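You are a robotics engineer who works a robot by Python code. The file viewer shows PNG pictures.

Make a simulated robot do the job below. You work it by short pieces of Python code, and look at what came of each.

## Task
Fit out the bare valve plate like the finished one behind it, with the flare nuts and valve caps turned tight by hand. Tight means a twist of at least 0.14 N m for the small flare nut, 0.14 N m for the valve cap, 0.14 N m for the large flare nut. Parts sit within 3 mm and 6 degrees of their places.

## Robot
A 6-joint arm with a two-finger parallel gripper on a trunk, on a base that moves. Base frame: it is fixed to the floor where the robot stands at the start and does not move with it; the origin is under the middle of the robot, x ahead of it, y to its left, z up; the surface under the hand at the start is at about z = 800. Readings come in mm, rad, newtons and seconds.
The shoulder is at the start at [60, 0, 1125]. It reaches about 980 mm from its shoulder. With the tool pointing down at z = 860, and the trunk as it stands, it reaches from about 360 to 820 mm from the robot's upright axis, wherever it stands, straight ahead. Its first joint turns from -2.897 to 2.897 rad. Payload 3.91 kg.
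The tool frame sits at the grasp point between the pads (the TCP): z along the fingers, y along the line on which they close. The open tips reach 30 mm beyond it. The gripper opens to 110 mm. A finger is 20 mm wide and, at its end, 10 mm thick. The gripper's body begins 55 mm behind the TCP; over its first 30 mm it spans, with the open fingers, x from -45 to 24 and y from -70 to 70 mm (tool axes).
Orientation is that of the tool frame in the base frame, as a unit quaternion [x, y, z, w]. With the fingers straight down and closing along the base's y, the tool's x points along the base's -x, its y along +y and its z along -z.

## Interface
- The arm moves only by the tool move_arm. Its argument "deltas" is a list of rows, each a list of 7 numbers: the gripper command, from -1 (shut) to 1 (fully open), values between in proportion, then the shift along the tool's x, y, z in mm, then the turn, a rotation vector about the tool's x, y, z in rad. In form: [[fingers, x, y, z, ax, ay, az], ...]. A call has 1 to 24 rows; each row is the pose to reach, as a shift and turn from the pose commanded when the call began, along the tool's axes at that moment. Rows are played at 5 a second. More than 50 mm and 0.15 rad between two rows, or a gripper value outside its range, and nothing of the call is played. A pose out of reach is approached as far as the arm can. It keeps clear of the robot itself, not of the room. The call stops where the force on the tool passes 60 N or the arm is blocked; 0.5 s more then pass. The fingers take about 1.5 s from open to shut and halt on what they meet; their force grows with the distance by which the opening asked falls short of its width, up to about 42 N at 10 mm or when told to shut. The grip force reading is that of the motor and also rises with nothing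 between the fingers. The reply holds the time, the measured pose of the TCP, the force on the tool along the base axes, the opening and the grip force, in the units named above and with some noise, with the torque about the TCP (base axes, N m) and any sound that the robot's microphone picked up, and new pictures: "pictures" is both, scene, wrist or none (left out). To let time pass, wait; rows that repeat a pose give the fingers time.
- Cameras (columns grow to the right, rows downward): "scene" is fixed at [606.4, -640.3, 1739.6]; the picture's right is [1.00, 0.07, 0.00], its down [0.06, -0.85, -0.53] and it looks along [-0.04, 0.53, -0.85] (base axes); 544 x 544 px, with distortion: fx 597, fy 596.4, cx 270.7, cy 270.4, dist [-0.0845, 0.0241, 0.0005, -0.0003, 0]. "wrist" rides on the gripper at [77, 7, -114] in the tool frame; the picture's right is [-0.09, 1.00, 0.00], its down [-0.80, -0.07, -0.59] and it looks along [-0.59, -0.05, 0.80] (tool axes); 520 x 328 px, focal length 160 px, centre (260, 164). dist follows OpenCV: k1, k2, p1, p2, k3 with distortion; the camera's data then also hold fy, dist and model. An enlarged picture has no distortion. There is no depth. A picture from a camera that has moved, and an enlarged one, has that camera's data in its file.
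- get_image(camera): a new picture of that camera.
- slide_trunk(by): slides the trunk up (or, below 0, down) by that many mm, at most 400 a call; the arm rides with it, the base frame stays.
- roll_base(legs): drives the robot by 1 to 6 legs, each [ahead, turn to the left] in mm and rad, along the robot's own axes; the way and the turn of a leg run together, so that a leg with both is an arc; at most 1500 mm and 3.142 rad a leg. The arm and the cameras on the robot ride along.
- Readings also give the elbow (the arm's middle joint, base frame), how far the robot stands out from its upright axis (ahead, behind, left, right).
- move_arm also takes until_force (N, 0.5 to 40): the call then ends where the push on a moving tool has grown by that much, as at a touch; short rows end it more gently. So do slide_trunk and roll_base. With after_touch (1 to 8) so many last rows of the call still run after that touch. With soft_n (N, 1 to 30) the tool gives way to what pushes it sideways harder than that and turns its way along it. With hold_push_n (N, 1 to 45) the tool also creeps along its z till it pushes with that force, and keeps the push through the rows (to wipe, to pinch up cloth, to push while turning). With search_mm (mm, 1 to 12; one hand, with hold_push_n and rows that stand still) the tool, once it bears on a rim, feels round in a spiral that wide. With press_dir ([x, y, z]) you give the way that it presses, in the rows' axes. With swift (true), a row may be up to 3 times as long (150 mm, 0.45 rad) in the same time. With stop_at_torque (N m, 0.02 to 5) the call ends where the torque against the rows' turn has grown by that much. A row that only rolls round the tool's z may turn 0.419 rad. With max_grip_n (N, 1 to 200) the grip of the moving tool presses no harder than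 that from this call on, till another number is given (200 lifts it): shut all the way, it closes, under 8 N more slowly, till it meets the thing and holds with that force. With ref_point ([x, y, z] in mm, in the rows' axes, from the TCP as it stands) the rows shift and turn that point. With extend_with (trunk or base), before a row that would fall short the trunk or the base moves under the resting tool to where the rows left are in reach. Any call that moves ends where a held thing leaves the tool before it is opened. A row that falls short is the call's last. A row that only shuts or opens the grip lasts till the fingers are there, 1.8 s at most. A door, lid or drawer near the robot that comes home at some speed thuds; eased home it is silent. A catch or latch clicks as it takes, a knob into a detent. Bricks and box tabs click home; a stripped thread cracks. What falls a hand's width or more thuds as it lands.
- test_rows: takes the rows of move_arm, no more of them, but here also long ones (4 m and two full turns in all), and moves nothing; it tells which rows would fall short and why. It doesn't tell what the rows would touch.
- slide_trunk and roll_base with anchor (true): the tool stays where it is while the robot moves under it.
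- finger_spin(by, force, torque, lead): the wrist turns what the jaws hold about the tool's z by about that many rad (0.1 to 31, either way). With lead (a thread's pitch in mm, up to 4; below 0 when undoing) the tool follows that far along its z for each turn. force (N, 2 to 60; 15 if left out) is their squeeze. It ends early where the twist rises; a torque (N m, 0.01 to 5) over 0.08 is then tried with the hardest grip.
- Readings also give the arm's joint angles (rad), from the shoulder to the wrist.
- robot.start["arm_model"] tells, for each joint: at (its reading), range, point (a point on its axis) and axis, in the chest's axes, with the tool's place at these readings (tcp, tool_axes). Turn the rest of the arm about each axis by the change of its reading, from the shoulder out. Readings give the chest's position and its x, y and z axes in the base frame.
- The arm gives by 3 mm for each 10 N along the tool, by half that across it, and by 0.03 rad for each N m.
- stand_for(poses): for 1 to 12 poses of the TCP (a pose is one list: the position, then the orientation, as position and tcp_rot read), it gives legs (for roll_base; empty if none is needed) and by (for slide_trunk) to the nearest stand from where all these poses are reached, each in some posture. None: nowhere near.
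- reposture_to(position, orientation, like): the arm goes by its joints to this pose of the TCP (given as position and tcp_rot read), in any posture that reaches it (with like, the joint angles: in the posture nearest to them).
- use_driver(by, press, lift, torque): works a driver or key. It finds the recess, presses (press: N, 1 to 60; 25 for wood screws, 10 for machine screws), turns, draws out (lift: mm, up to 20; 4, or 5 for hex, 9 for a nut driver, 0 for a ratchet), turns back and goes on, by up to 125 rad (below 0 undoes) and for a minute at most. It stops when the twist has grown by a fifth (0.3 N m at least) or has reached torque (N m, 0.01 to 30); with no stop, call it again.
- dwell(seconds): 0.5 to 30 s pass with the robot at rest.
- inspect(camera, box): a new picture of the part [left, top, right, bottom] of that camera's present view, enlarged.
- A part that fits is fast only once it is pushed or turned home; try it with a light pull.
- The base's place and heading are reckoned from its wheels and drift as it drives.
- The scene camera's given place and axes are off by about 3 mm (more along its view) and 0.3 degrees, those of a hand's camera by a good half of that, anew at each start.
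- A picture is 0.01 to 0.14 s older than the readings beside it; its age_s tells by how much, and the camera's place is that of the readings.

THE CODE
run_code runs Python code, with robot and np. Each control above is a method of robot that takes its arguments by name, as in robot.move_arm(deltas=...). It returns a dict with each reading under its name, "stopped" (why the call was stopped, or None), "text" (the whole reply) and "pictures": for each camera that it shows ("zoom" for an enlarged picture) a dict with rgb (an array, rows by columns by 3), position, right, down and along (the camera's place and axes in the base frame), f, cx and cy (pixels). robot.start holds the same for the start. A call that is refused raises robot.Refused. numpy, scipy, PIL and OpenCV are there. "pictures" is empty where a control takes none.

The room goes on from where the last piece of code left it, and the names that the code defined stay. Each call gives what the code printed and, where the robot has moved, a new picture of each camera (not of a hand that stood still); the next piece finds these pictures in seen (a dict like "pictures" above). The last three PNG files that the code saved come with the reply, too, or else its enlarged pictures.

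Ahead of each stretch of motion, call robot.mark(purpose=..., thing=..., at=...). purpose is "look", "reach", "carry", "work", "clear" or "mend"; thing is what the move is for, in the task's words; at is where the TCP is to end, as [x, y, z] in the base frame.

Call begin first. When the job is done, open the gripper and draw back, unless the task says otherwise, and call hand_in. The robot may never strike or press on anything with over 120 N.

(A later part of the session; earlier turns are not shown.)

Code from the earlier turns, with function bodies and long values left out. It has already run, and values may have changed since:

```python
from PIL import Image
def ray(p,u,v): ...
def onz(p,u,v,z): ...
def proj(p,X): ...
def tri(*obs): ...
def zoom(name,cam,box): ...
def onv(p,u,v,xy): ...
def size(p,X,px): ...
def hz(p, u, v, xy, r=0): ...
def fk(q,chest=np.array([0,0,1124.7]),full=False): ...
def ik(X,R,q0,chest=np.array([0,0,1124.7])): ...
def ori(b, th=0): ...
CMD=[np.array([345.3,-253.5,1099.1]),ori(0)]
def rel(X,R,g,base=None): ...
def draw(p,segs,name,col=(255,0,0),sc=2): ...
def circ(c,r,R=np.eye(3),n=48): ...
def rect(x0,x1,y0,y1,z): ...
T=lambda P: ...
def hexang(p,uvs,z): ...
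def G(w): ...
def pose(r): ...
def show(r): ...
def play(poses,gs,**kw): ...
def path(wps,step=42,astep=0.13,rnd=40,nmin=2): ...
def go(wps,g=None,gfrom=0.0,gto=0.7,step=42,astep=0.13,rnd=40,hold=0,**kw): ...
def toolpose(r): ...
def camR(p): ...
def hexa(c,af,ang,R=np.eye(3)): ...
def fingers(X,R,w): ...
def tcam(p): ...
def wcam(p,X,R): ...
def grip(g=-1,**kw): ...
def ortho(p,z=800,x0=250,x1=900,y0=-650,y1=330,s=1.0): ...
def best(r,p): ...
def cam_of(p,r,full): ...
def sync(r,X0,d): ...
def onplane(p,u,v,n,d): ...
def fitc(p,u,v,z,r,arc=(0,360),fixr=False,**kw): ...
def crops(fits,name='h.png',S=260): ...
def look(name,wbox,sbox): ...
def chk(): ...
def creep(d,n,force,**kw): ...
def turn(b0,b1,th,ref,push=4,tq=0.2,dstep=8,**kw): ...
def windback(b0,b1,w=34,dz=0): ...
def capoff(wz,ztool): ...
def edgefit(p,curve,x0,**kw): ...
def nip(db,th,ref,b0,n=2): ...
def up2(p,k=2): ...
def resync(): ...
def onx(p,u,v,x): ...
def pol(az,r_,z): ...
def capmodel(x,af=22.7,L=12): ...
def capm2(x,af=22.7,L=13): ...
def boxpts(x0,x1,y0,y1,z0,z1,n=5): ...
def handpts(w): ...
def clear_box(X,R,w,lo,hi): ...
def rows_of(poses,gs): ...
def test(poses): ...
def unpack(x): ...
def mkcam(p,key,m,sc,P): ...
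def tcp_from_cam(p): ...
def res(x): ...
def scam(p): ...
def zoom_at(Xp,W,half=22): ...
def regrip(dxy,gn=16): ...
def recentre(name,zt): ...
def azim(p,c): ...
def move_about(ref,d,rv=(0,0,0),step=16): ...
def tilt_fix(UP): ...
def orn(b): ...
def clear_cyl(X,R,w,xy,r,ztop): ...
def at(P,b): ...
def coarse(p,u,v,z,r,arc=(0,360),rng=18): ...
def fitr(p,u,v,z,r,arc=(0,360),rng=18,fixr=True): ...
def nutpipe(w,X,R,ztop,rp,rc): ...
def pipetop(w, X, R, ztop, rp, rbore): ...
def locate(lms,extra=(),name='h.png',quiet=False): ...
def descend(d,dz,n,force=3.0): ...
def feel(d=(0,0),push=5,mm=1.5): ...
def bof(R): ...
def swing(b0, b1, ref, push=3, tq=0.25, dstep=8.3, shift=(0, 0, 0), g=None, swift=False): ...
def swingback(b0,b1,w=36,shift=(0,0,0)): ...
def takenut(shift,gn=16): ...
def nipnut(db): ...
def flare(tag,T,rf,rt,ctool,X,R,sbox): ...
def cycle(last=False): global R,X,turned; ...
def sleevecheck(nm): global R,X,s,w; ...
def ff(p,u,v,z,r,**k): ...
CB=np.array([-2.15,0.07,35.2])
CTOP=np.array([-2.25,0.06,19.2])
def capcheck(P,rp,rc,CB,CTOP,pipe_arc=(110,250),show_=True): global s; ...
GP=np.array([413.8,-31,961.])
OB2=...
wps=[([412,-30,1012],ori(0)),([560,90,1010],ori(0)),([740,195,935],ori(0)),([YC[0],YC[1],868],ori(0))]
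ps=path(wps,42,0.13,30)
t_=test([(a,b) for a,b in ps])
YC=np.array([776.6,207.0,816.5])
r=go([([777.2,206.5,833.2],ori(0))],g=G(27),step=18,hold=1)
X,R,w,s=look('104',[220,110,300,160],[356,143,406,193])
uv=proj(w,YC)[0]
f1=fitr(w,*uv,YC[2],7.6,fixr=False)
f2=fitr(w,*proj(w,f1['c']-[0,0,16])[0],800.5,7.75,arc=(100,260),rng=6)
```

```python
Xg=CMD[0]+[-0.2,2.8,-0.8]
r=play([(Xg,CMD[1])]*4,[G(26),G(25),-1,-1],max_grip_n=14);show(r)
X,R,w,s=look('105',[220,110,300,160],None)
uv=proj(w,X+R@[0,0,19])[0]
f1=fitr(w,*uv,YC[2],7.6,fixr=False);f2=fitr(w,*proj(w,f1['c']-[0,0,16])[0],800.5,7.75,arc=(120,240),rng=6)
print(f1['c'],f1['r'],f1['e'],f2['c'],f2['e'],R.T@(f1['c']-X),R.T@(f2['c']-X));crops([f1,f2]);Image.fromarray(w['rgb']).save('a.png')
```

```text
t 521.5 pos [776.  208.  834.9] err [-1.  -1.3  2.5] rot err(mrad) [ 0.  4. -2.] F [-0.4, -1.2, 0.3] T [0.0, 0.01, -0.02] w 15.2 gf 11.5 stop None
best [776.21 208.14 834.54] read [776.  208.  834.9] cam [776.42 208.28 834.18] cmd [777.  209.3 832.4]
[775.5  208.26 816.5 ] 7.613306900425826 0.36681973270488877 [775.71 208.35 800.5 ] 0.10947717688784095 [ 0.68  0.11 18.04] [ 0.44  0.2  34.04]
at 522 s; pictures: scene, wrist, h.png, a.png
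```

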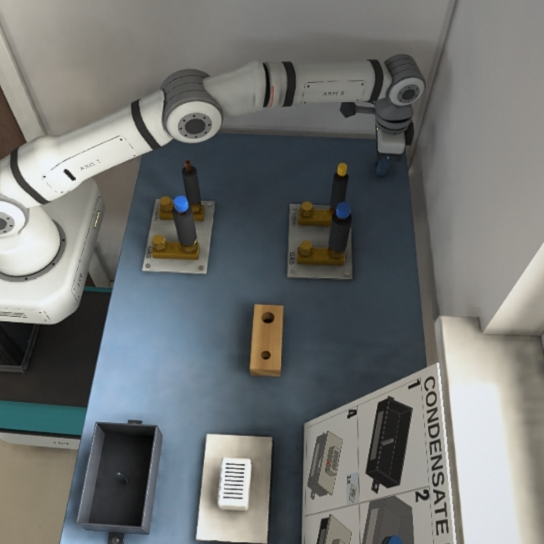

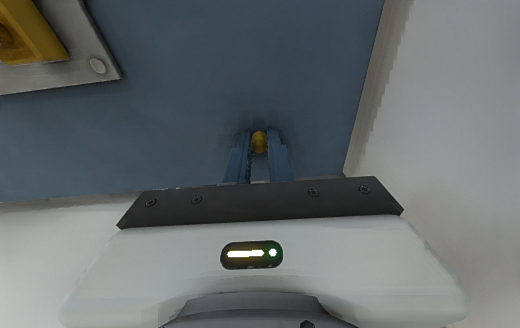

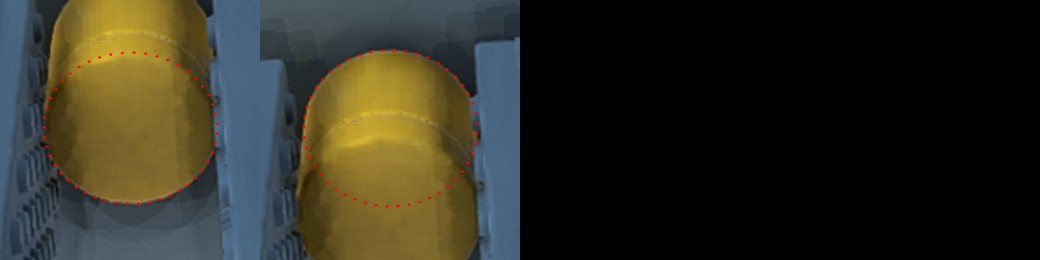

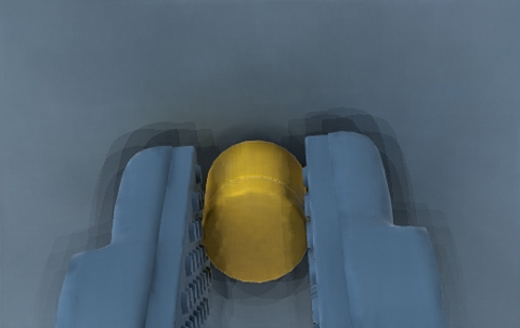

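```python
CB=np.array([0.44,0.2,34.1]);CTOP=np.array([0.68,0.11,18.1])
wps=[([775,208,900],ori(0)),([690,190,990],ori(0)),([490,90,1018],ori(0)),([412.4,58.6,1008],ori(0))]
ps=path(wps,42,0.13,40)
cl=[float(round(min(clear_cyl(a,b,15,np.array(o[0]),o[1],o[2]) for o in OB2),0)) for a,b in ps];print(cl)
t_=test([(a,b) for a,b in ps]);print(t_)
if 'every row' in t_ and min(cl)>12:
    robot.mark(purpose='carry',thing='yellow end cap',at=[412.4,58.6,983])
    r=go(wps,step=42,rnd=40,hold=1)
    X,R,w,s=look('106',[225,105,295,160],[162,138,212,188])
    LP=np.array([412.0,58.6,961.])
    d=capcheck(LP,4.76,7.75,CB,CTOP)
```

```text
[99.0, 94.0, 81.0, 77.0, 88.0, 79.0, 75.0, 85.0, 107.0, 105.0, 69.0, 35.0, 18.0, 16.0]
every row is in reach
t 524.8 pos [ 413.3   56.4 1008.9] err [ 0.9 -2.2  0.9] rot err(mrad) [ 0.  2. -2.] F [0.2, 0.0, 0.0] T [0.01, 0.02, -0.01] w 15.2 gf 10.9 stop None
best [ 413.49   56.92 1009.63] read [ 413.3   56.4 1008.9] cam [ 413.68   57.45 1010.36] cmd [ 412.4   58.6 1008. ]
cap top [412.95  56.96 991.53] 7.5 [ 0.5   0.04 18.1 ] bot [413.01  57.1  975.53] [ 0.42  0.17 34.1 ]
pipe w [412.2   58.43 961.  ] 0.16
cap scene [413.15  58.12 975.53] 0.21
offset pipe-cap (wrist) [ -0.81   1.33 -14.53]
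at 525 s; pictures: scene, wrist, b.png, a.png
```

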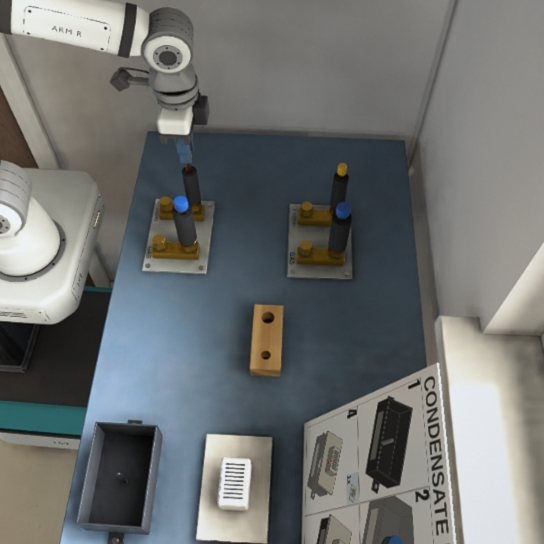

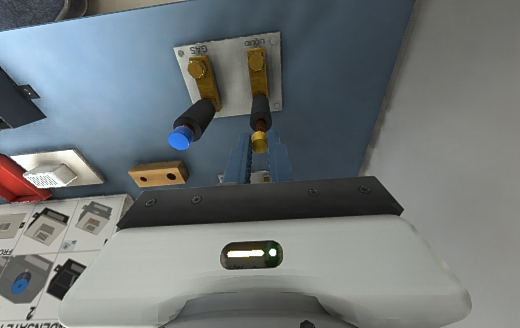

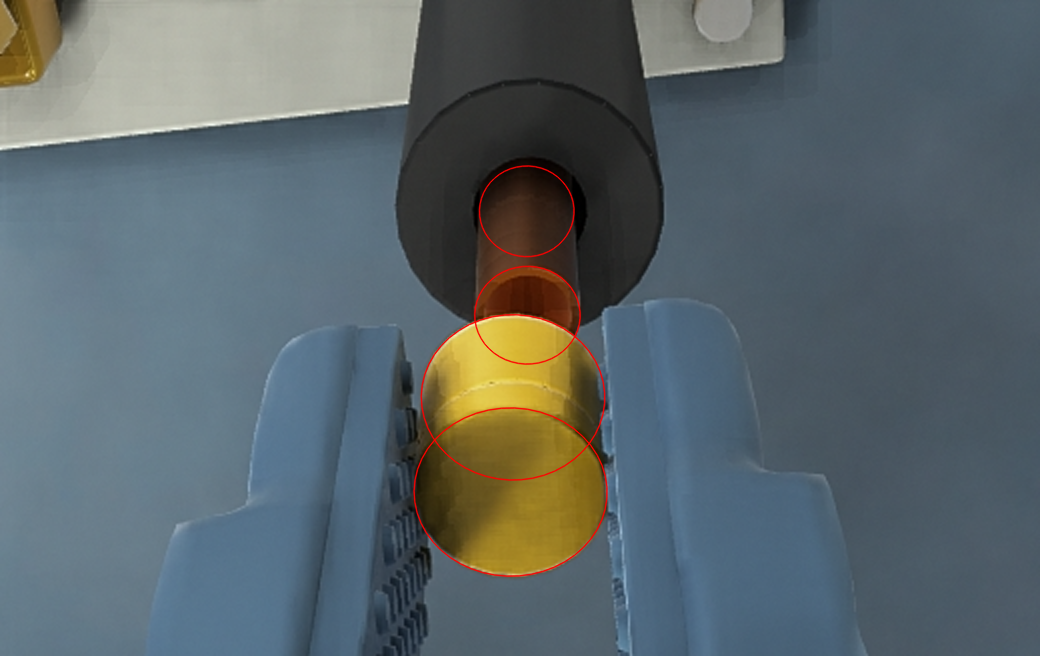

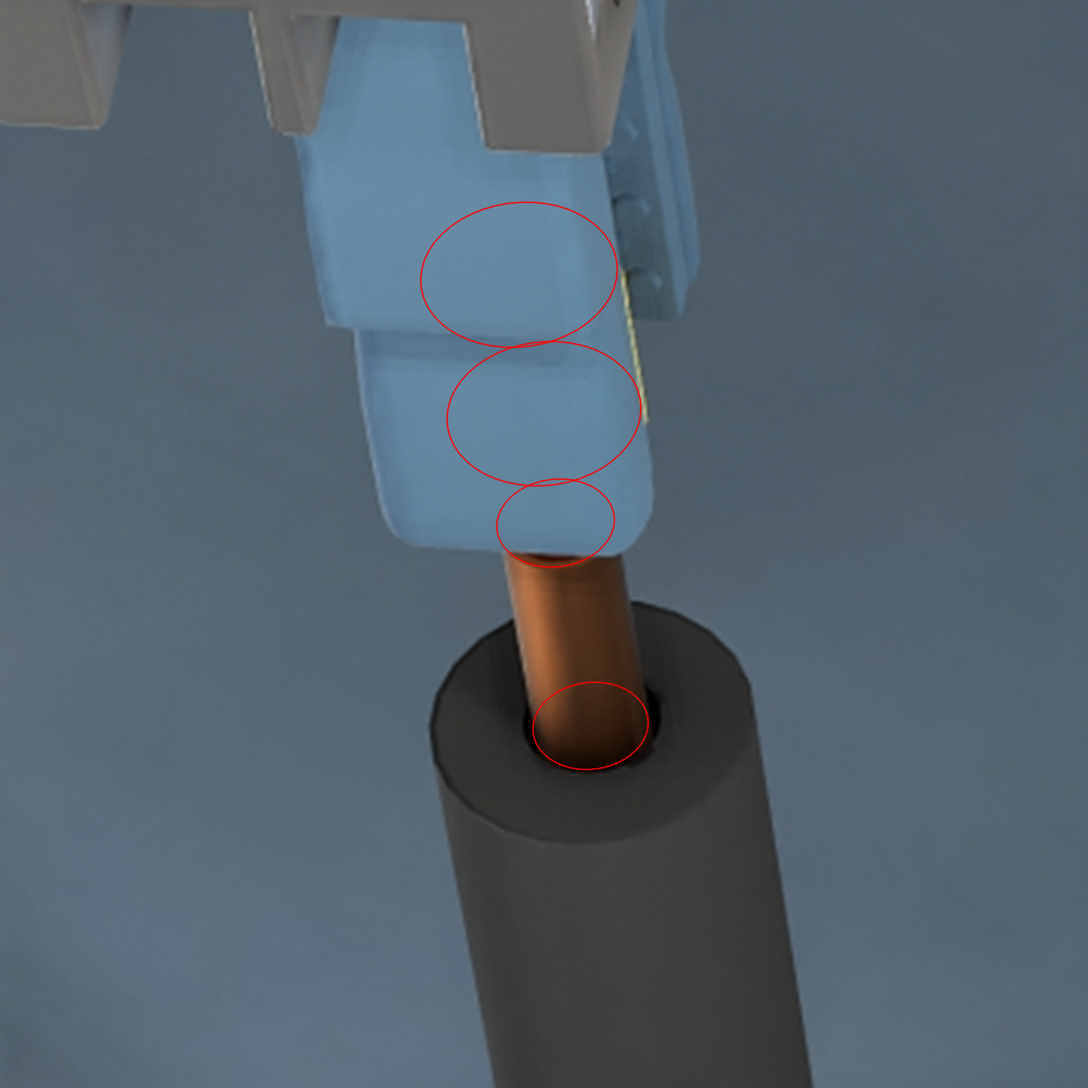

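```python
r=go([(CMD[0]+[-0.4,0.5,-11],CMD[1])],step=8,hold=1)
X,R,w,s=look('107',[225,105,295,160],[162,138,212,188])
d=capcheck(LP,4.76,7.75,CB,CTOP)
```

```text
t 526.0 pos [412.   59.5 997.2] err [0.  0.4 0.2] rot err(mrad) [ 0.  4. -2.] F [-0.3, 0.1, 0.8] T [-0.02, 0.0, 0.02] w 15.2 gf 11.1 stop None
best [411.56  60.07 997.  ] read [412.   59.5 997.2] cam [411.12  60.64 996.8 ] cmd [412.   59.1 997. ]
cap top [411.01  60.12 978.9 ] 7.5 [ 0.5   0.02 18.1 ] bot [411.04  60.3  962.9 ] [ 0.43  0.18 34.1 ]
pipe w [413.03  58.29 961.  ] 0.2
cap scene [411.92  60.4  962.9 ] 0.21
offset pipe-cap (wrist) [ 1.98 -2.01 -1.9 ]
at 526 s; pictures: scene, wrist, b.png, a.png
```

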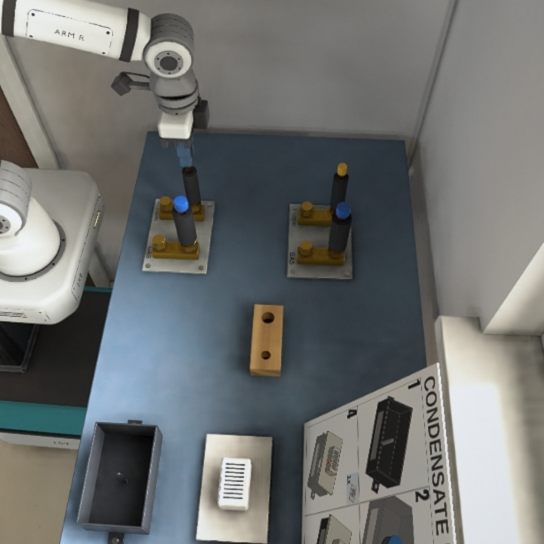

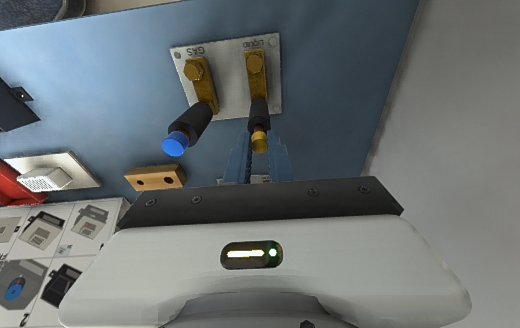

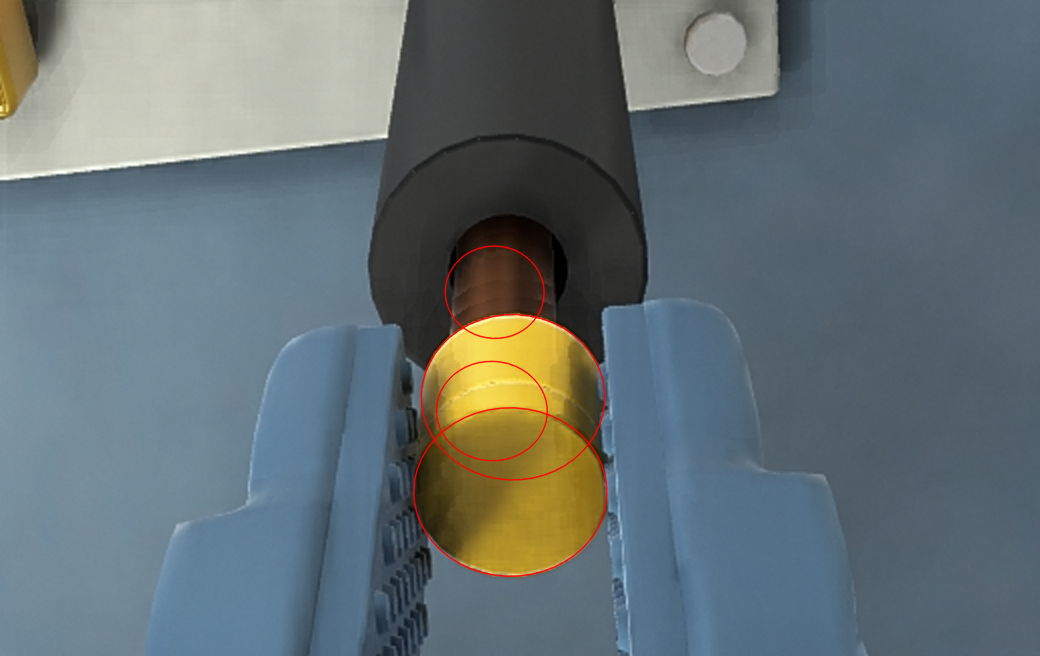

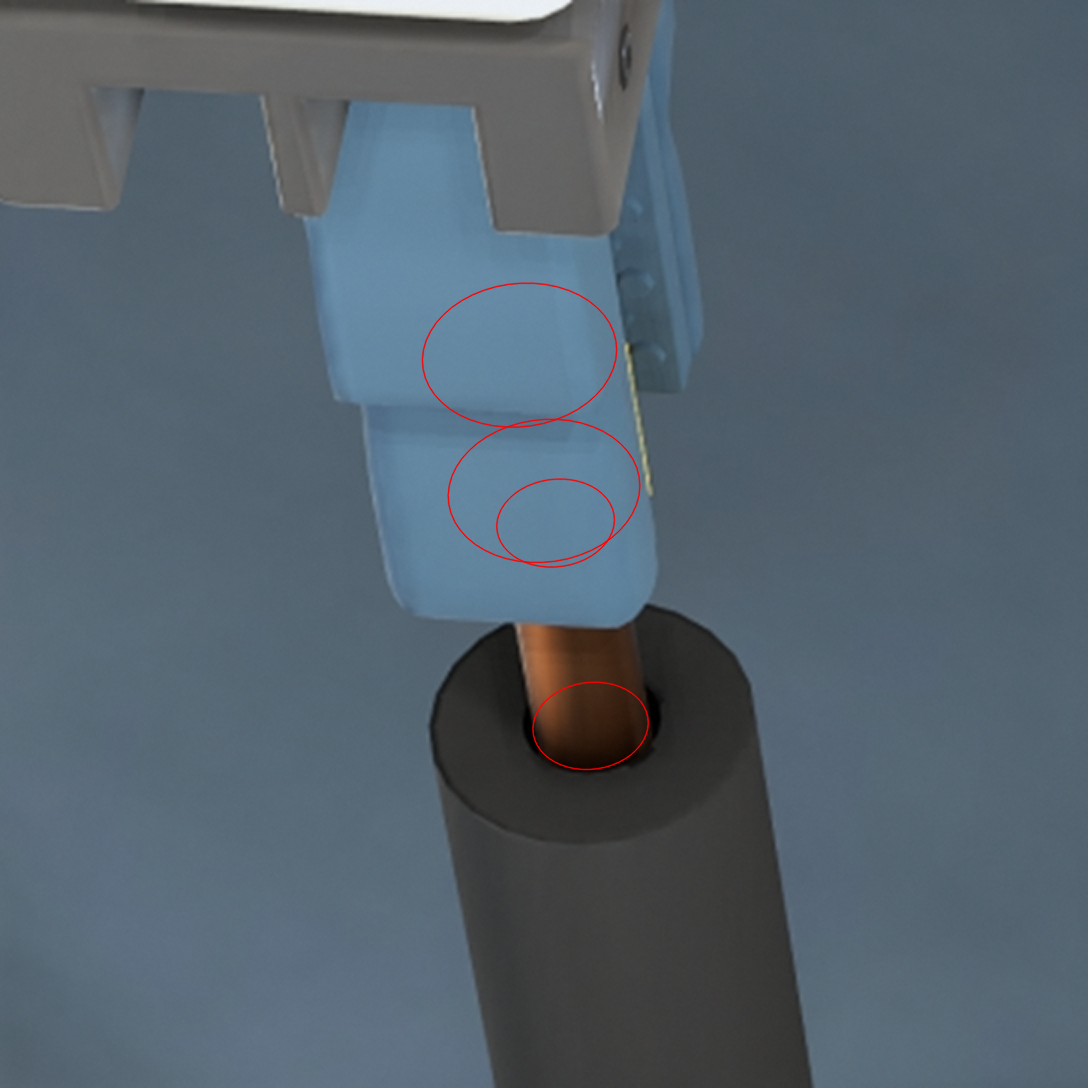

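```python
r=descend((0.2,-0.9),14,13,force=3.0)
X,R,w,s=look('108',[225,105,295,160],[162,138,212,188])
d=capcheck(LP,4.76,7.75,CB,CTOP)
```

```text
t 528.9 pos [411.4  57.6 985.3] err [-0.8 -0.6  2.3] rot err(mrad) [ 0.  4. -2.] F [-0.3, -0.2, 0.8] T [0.0, 0.02, -0.02] w 15.2 gf 11.5 stop None
best [411.51  57.89 985.61] read [411.4  57.6 985.3] cam [411.62  58.19 985.92] cmd [412.2  58.2 983. ]
cap top [410.94  57.91 967.51] 7.52 [ 0.53  0.01 18.1 ] bot [410.99  58.08 951.51] [ 0.44  0.18 34.1 ]
pipe w [411.4   58.05 961.  ] 0.44
cap scene [412.5   58.28 951.51] 0.44
offset pipe-cap (wrist) [ 0.42 -0.03  9.49]
at 529 s; pictures: scene, wrist, b.png, a.png
```

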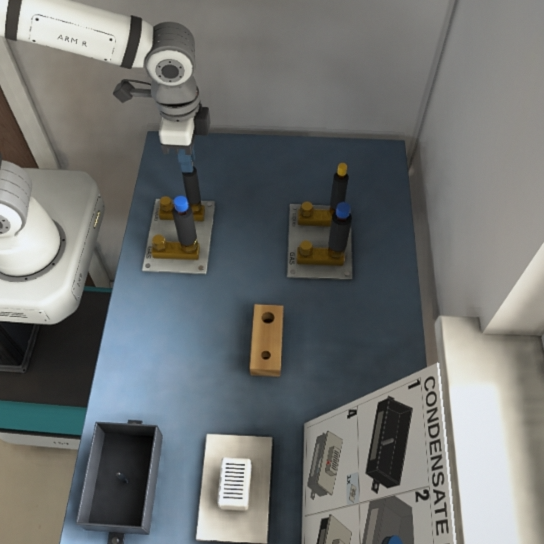

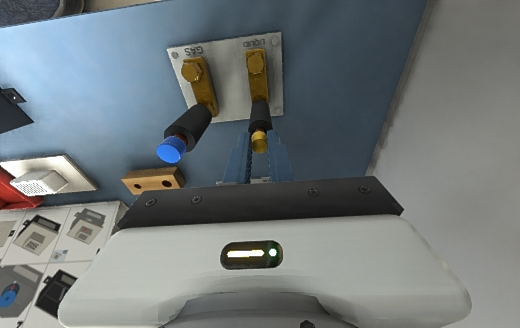

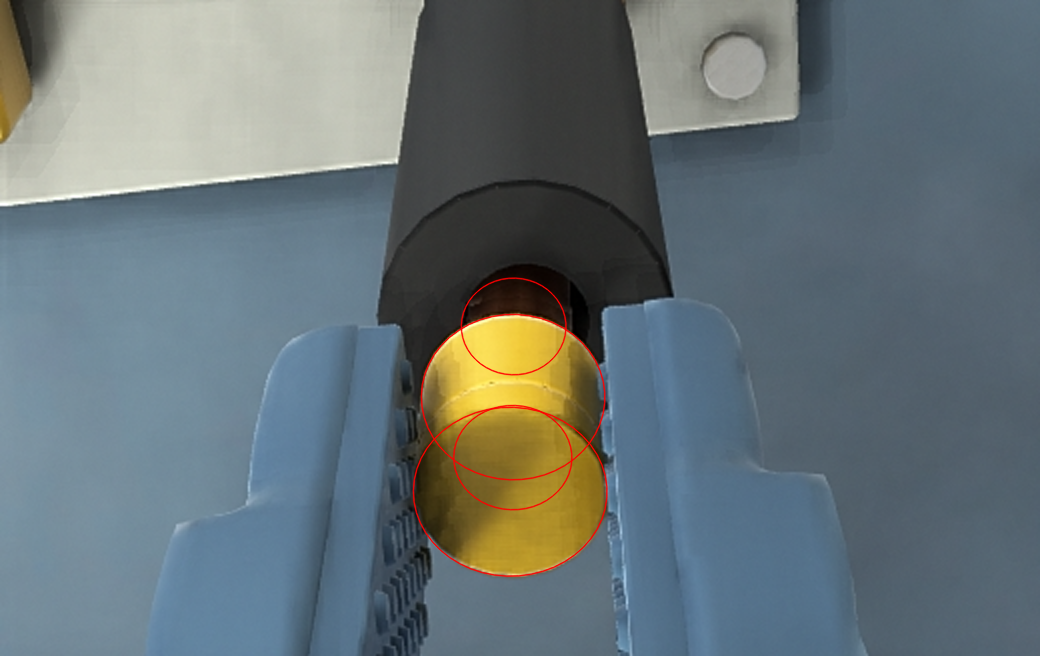

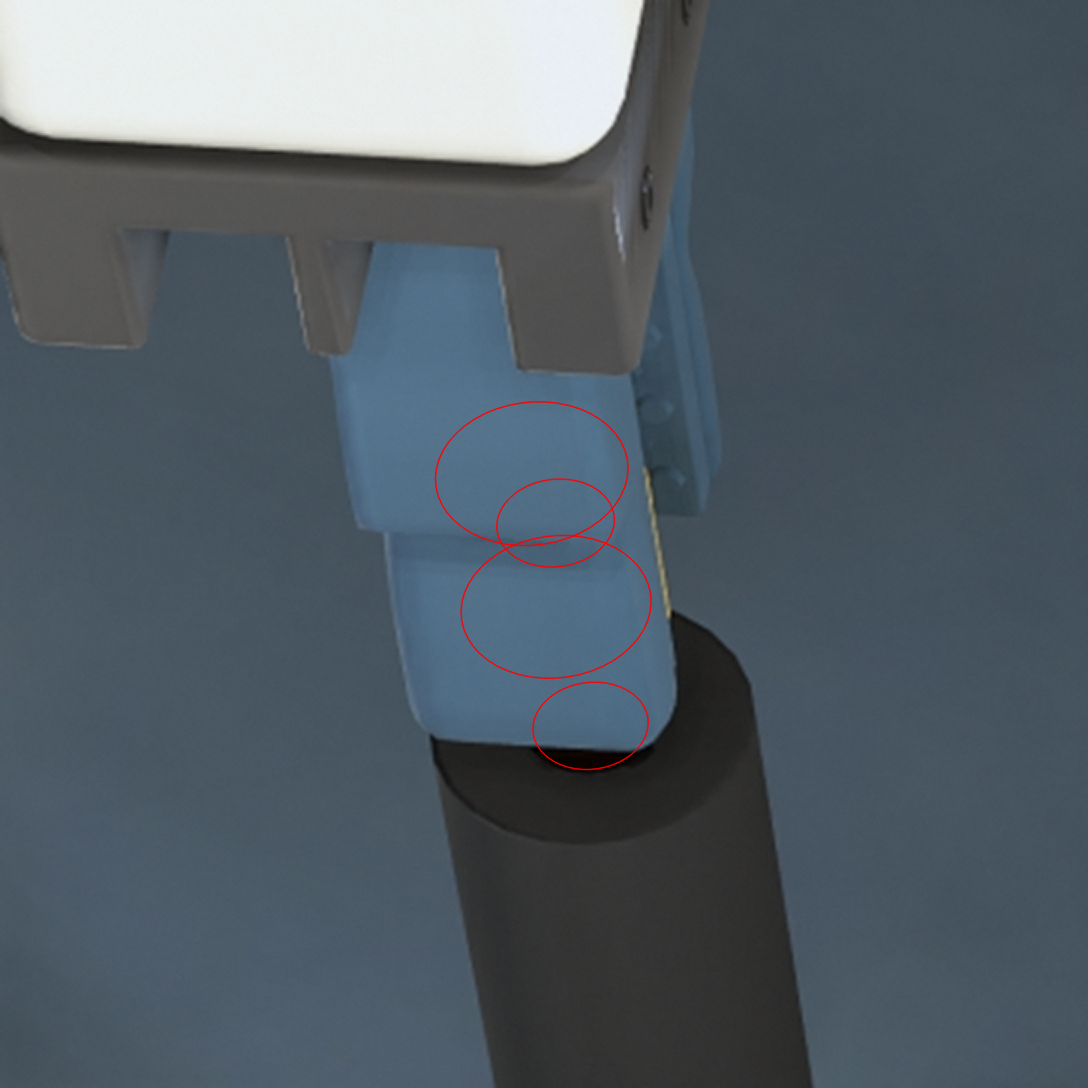

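```python
robot.mark(purpose='work',thing='yellow end cap',at=[412.2,58.4,982.5])
r=descend((0.0,0.3),7.5,10,force=10.0)
print([l for l in r['text'].split('\n') if 'sound' in l])
X,R,w,s=look('109',[225,105,295,160],[162,138,212,188])
d=capcheck(LP,4.76,7.75,CB,CTOP)
```

```text
t 531.3 pos [412.3  57.4 982.7] err [ 0.1 -1.1  0. ] rot err(mrad) [ 0.  2. -2.] F [-0.1, 0.4, 3.6] T [0.01, 0.04, 0.01] w 15.2 gf 13.1 stop stopped in row 9: the force on the tool changed by as much as was asked; the commanded pose now lies on the row's line, as far along as the tool got
[]
best [411.65  57.12 983.05] read [412.3  57.4 982.7] cam [411.    56.84 983.41] cmd [412.2  58.5 982.7]
cap top [411.14  57.13 964.95] 7.52 [ 0.52  0.01 18.1 ] bot [411.2   57.31 948.95] [ 0.45  0.18 34.1 ]
pipe w [410.73  58.4  961.  ] 0.3
cap scene [411.79  56.99 948.95] 0.23
offset pipe-cap (wrist) [-0.47  1.09 12.05]
at 531 s; pictures: scene, wrist, b.png, a.png
```

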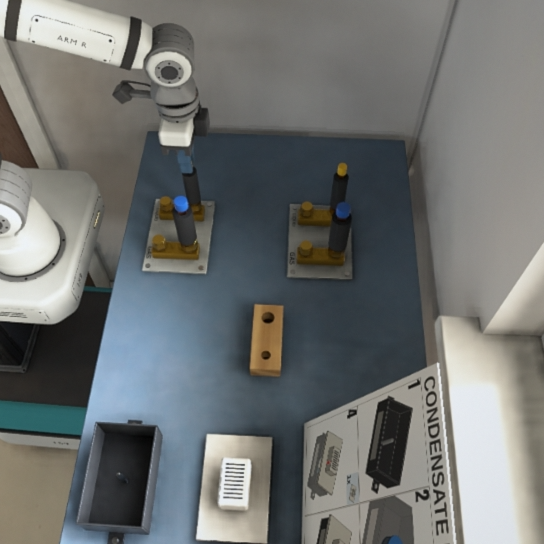

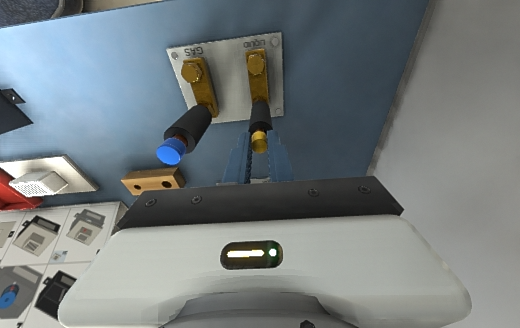

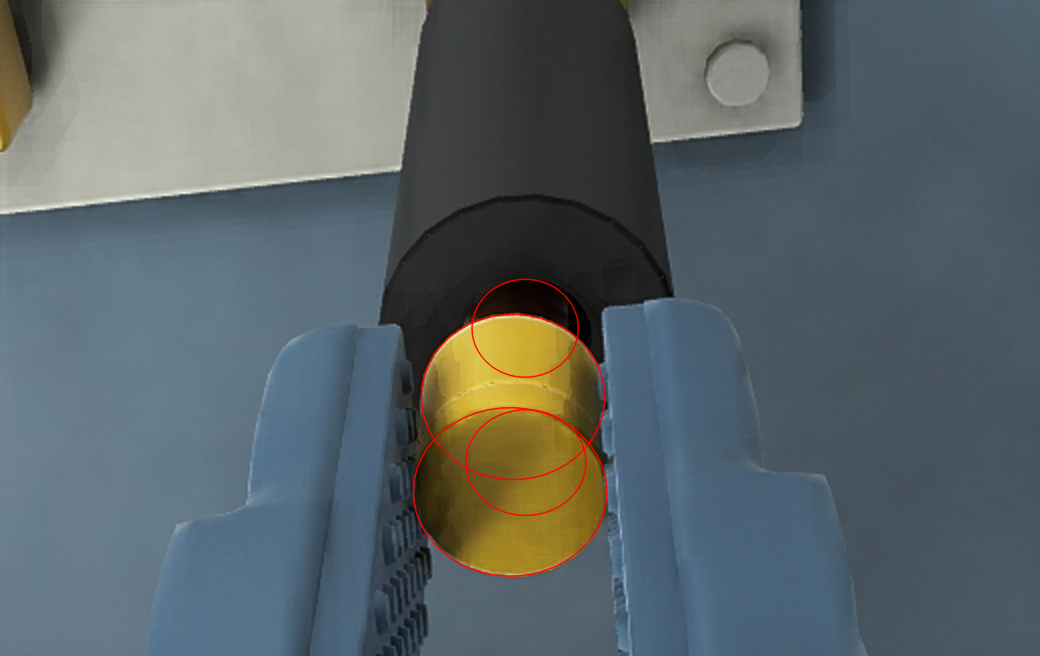

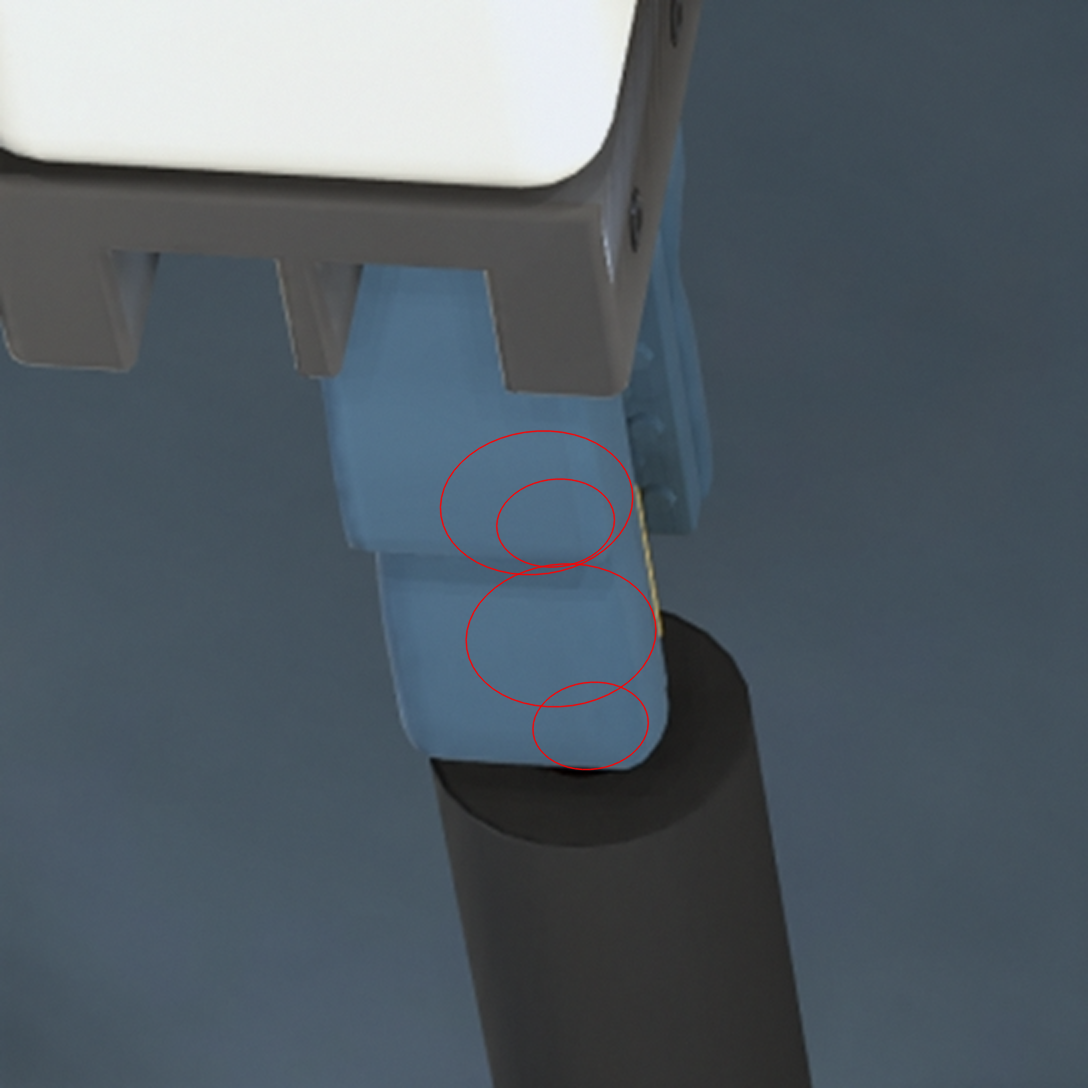

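```python
r=creep([0,0,0.8],5,6.5)
print([l for l in r['text'].split('\n') if 'sound' in l])
X,R,w,s=look('110',[225,105,295,160],[162,138,212,188])
d=capcheck(LP,4.76,7.75,CB,CTOP)
```

```text
t 532.7 pos [412.4  58.5 987. ] err [0.2 0.  0.3] rot err(mrad) [ 0.  2. -2.] F [0.0, 0.0, -1.0] T [-0.01, 0.01, -0.02] w 15.1 gf 12.5 stop None
went [0. 0. 4.]
[]
best [411.9   58.62 987.71] read [412.4  58.5 987. ] cam [411.41  58.73 988.43] cmd [412.2  58.5 986.7]
cap top [411.36  58.66 969.62] 7.53 [ 0.53  0.01 18.1 ] bot [411.44  58.83 953.62] [ 0.43  0.16 34.1 ]
pipe w [412.92  58.78 961.  ] 0.63
cap scene [411.24  59.72 953.62] 0.25
offset pipe-cap (wrist) [ 1.48 -0.06  7.38]
at 533 s; pictures: scene, wrist, b.png, a.png
```

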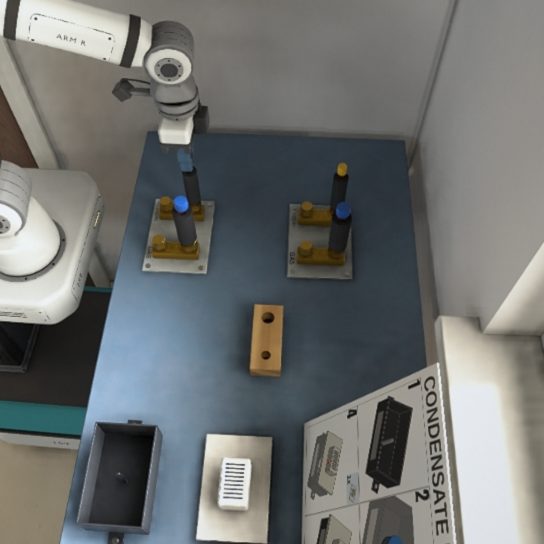

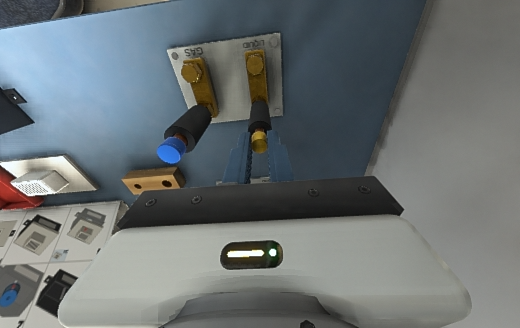

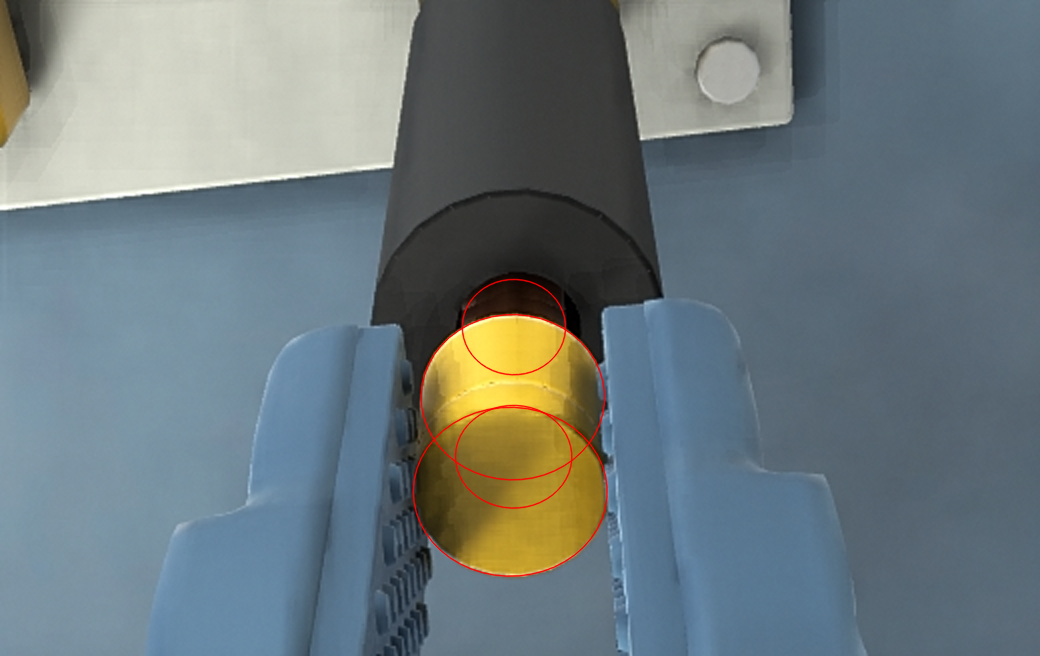

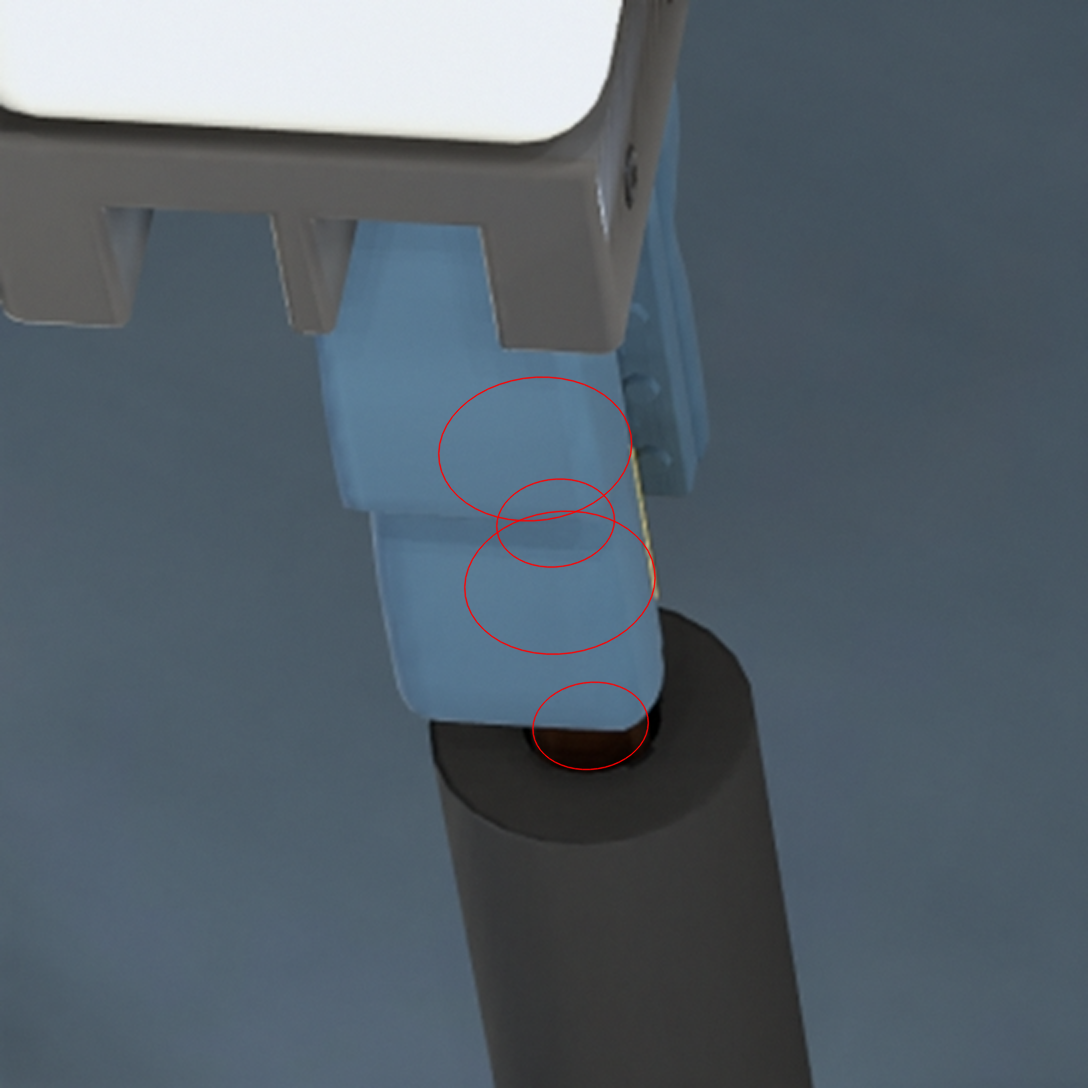

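```python
robot.mark(purpose='work',thing='yellow end cap',at=[412.2,58.5,982])
X0=CMD[0].copy()
ps=[(np.array([X0[0],X0[1]+0.2,z]),CMD[1]) for z in [985.5,984.3,983.3,982.3,981.3,980.3,979.3,978.4,977.5,976.7,976,975.3,974.6]]
r=play(ps,[-1]*len(ps),until_force=17,max_grip_n=24)
if r['stopped']: sync(r,ps[-1][0],[0,0,-1])
show(r);print([l for l in r['text'].split('\n') if 'sound' in l])
X,R,w,s=look('111',[225,105,295,160],[162,138,212,188])
d=capcheck(LP,4.76,7.75,CB,CTOP)
```

```text
t 536.0 pos [411.3  57.3 983. ] err [-0.9 -1.4  0. ] rot err(mrad) [ 0. -4. -2.] F [0.2, 0.2, 2.3] T [0.0, 0.0, 0.01] w 14.7 gf 21.9 stop stopped in row 13: the force on the tool changed by as much as was asked; the commanded pose now lies on the row's line, as far along as the tool got
[]
best [410.83  57.19 982.63] read [411.3  57.3 983. ] cam [410.37  57.09 982.26] cmd [412.2  58.7 983. ]
cap top [410.39  57.19 964.53] 7.53 [ 0.5   0.01 18.1 ] bot [410.51  57.3  948.53] [ 0.44  0.13 34.1 ]
pipe w [410.74  59.26 961.  ] 0.25
cap scene [411.35  58.02 948.53] 0.24
offset pipe-cap (wrist) [ 0.23  1.96 12.47]
at 536 s; pictures: scene, wrist, b.png, a.png
```

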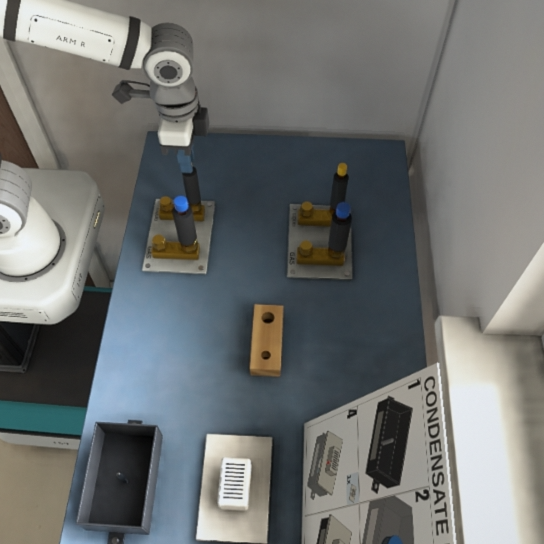

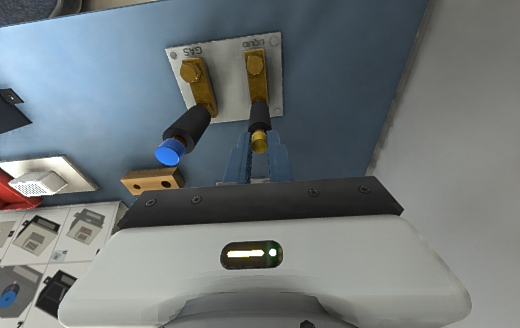

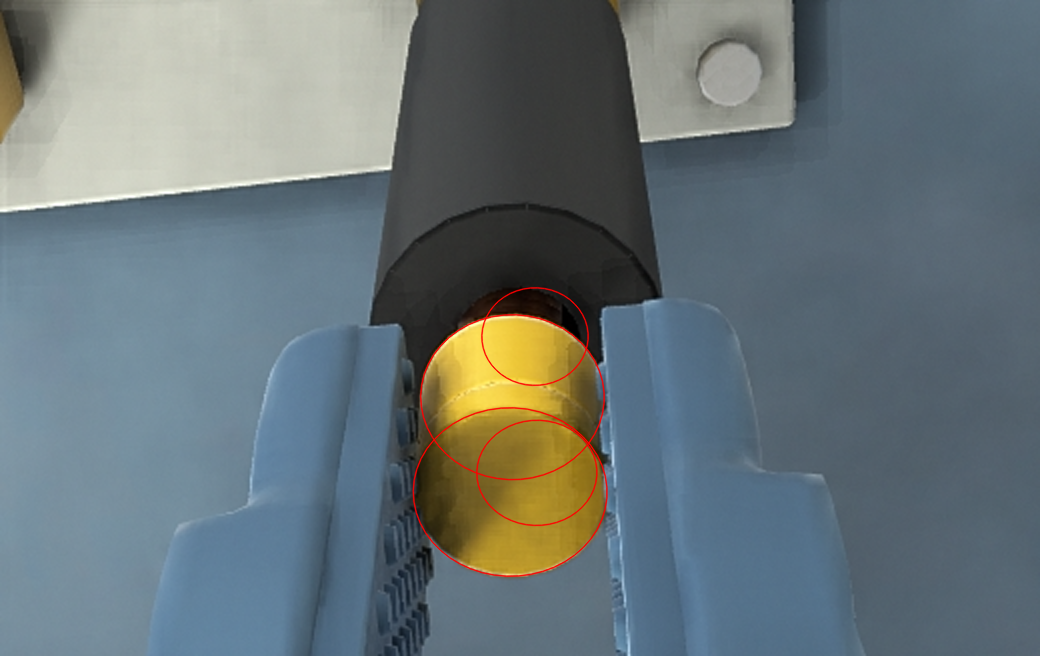

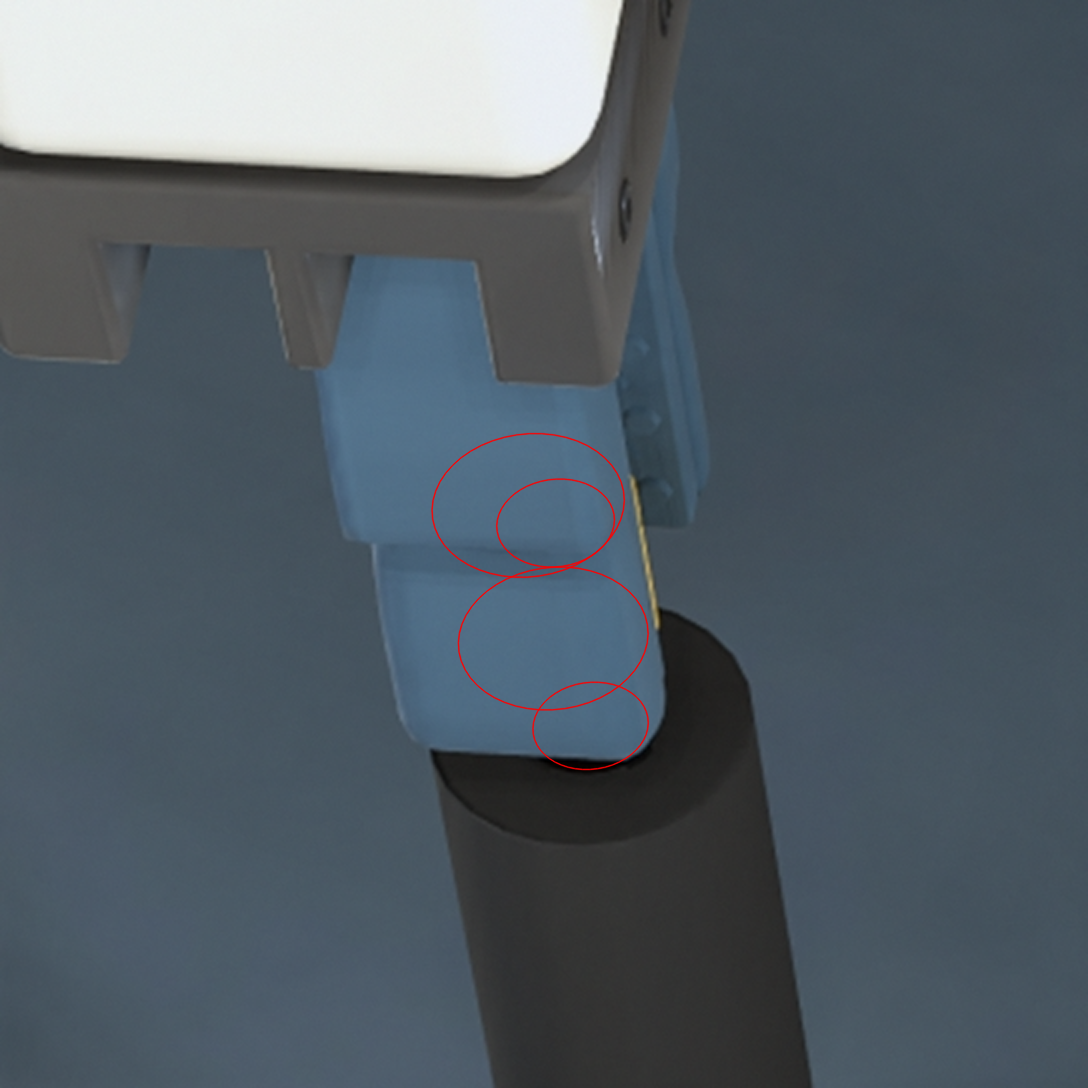

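```python
r=creep([0,0,0.7],5,4.8)
print([l for l in r['text'].split('\n') if 'sound' in l])
X,R,w,s=look('112',[225,105,295,160],[162,138,212,188])
d=capcheck(LP,4.76,7.75,CB,CTOP)
```

```text
t 537.3 pos [412.2  59.1 985. ] err [ 0.   0.4 -1.5] rot err(mrad) [ 0. -4. -2.] F [0.4, 0.3, 0.3] T [-0.01, 0.01, -0.04] w 14.7 gf 21.9 stop None
went [0.  0.  3.5]
[]
best [412.05  58.56 985.31] read [412.2  59.1 985. ] cam [411.89  58.01 985.63] cmd [412.2  58.7 986.5]
cap top [411.61  58.58 967.21] 7.53 [ 0.51  0.01 18.1 ] bot [411.76  58.7  951.21] [ 0.44  0.12 34.1 ]
pipe w [411.94  58.87 961.  ] 0.54
cap scene [412.14  59.55 951.21] 0.3
offset pipe-cap (wrist) [0.19 0.17 9.79]
at 537 s; pictures: scene, wrist, b.png, a.png
```

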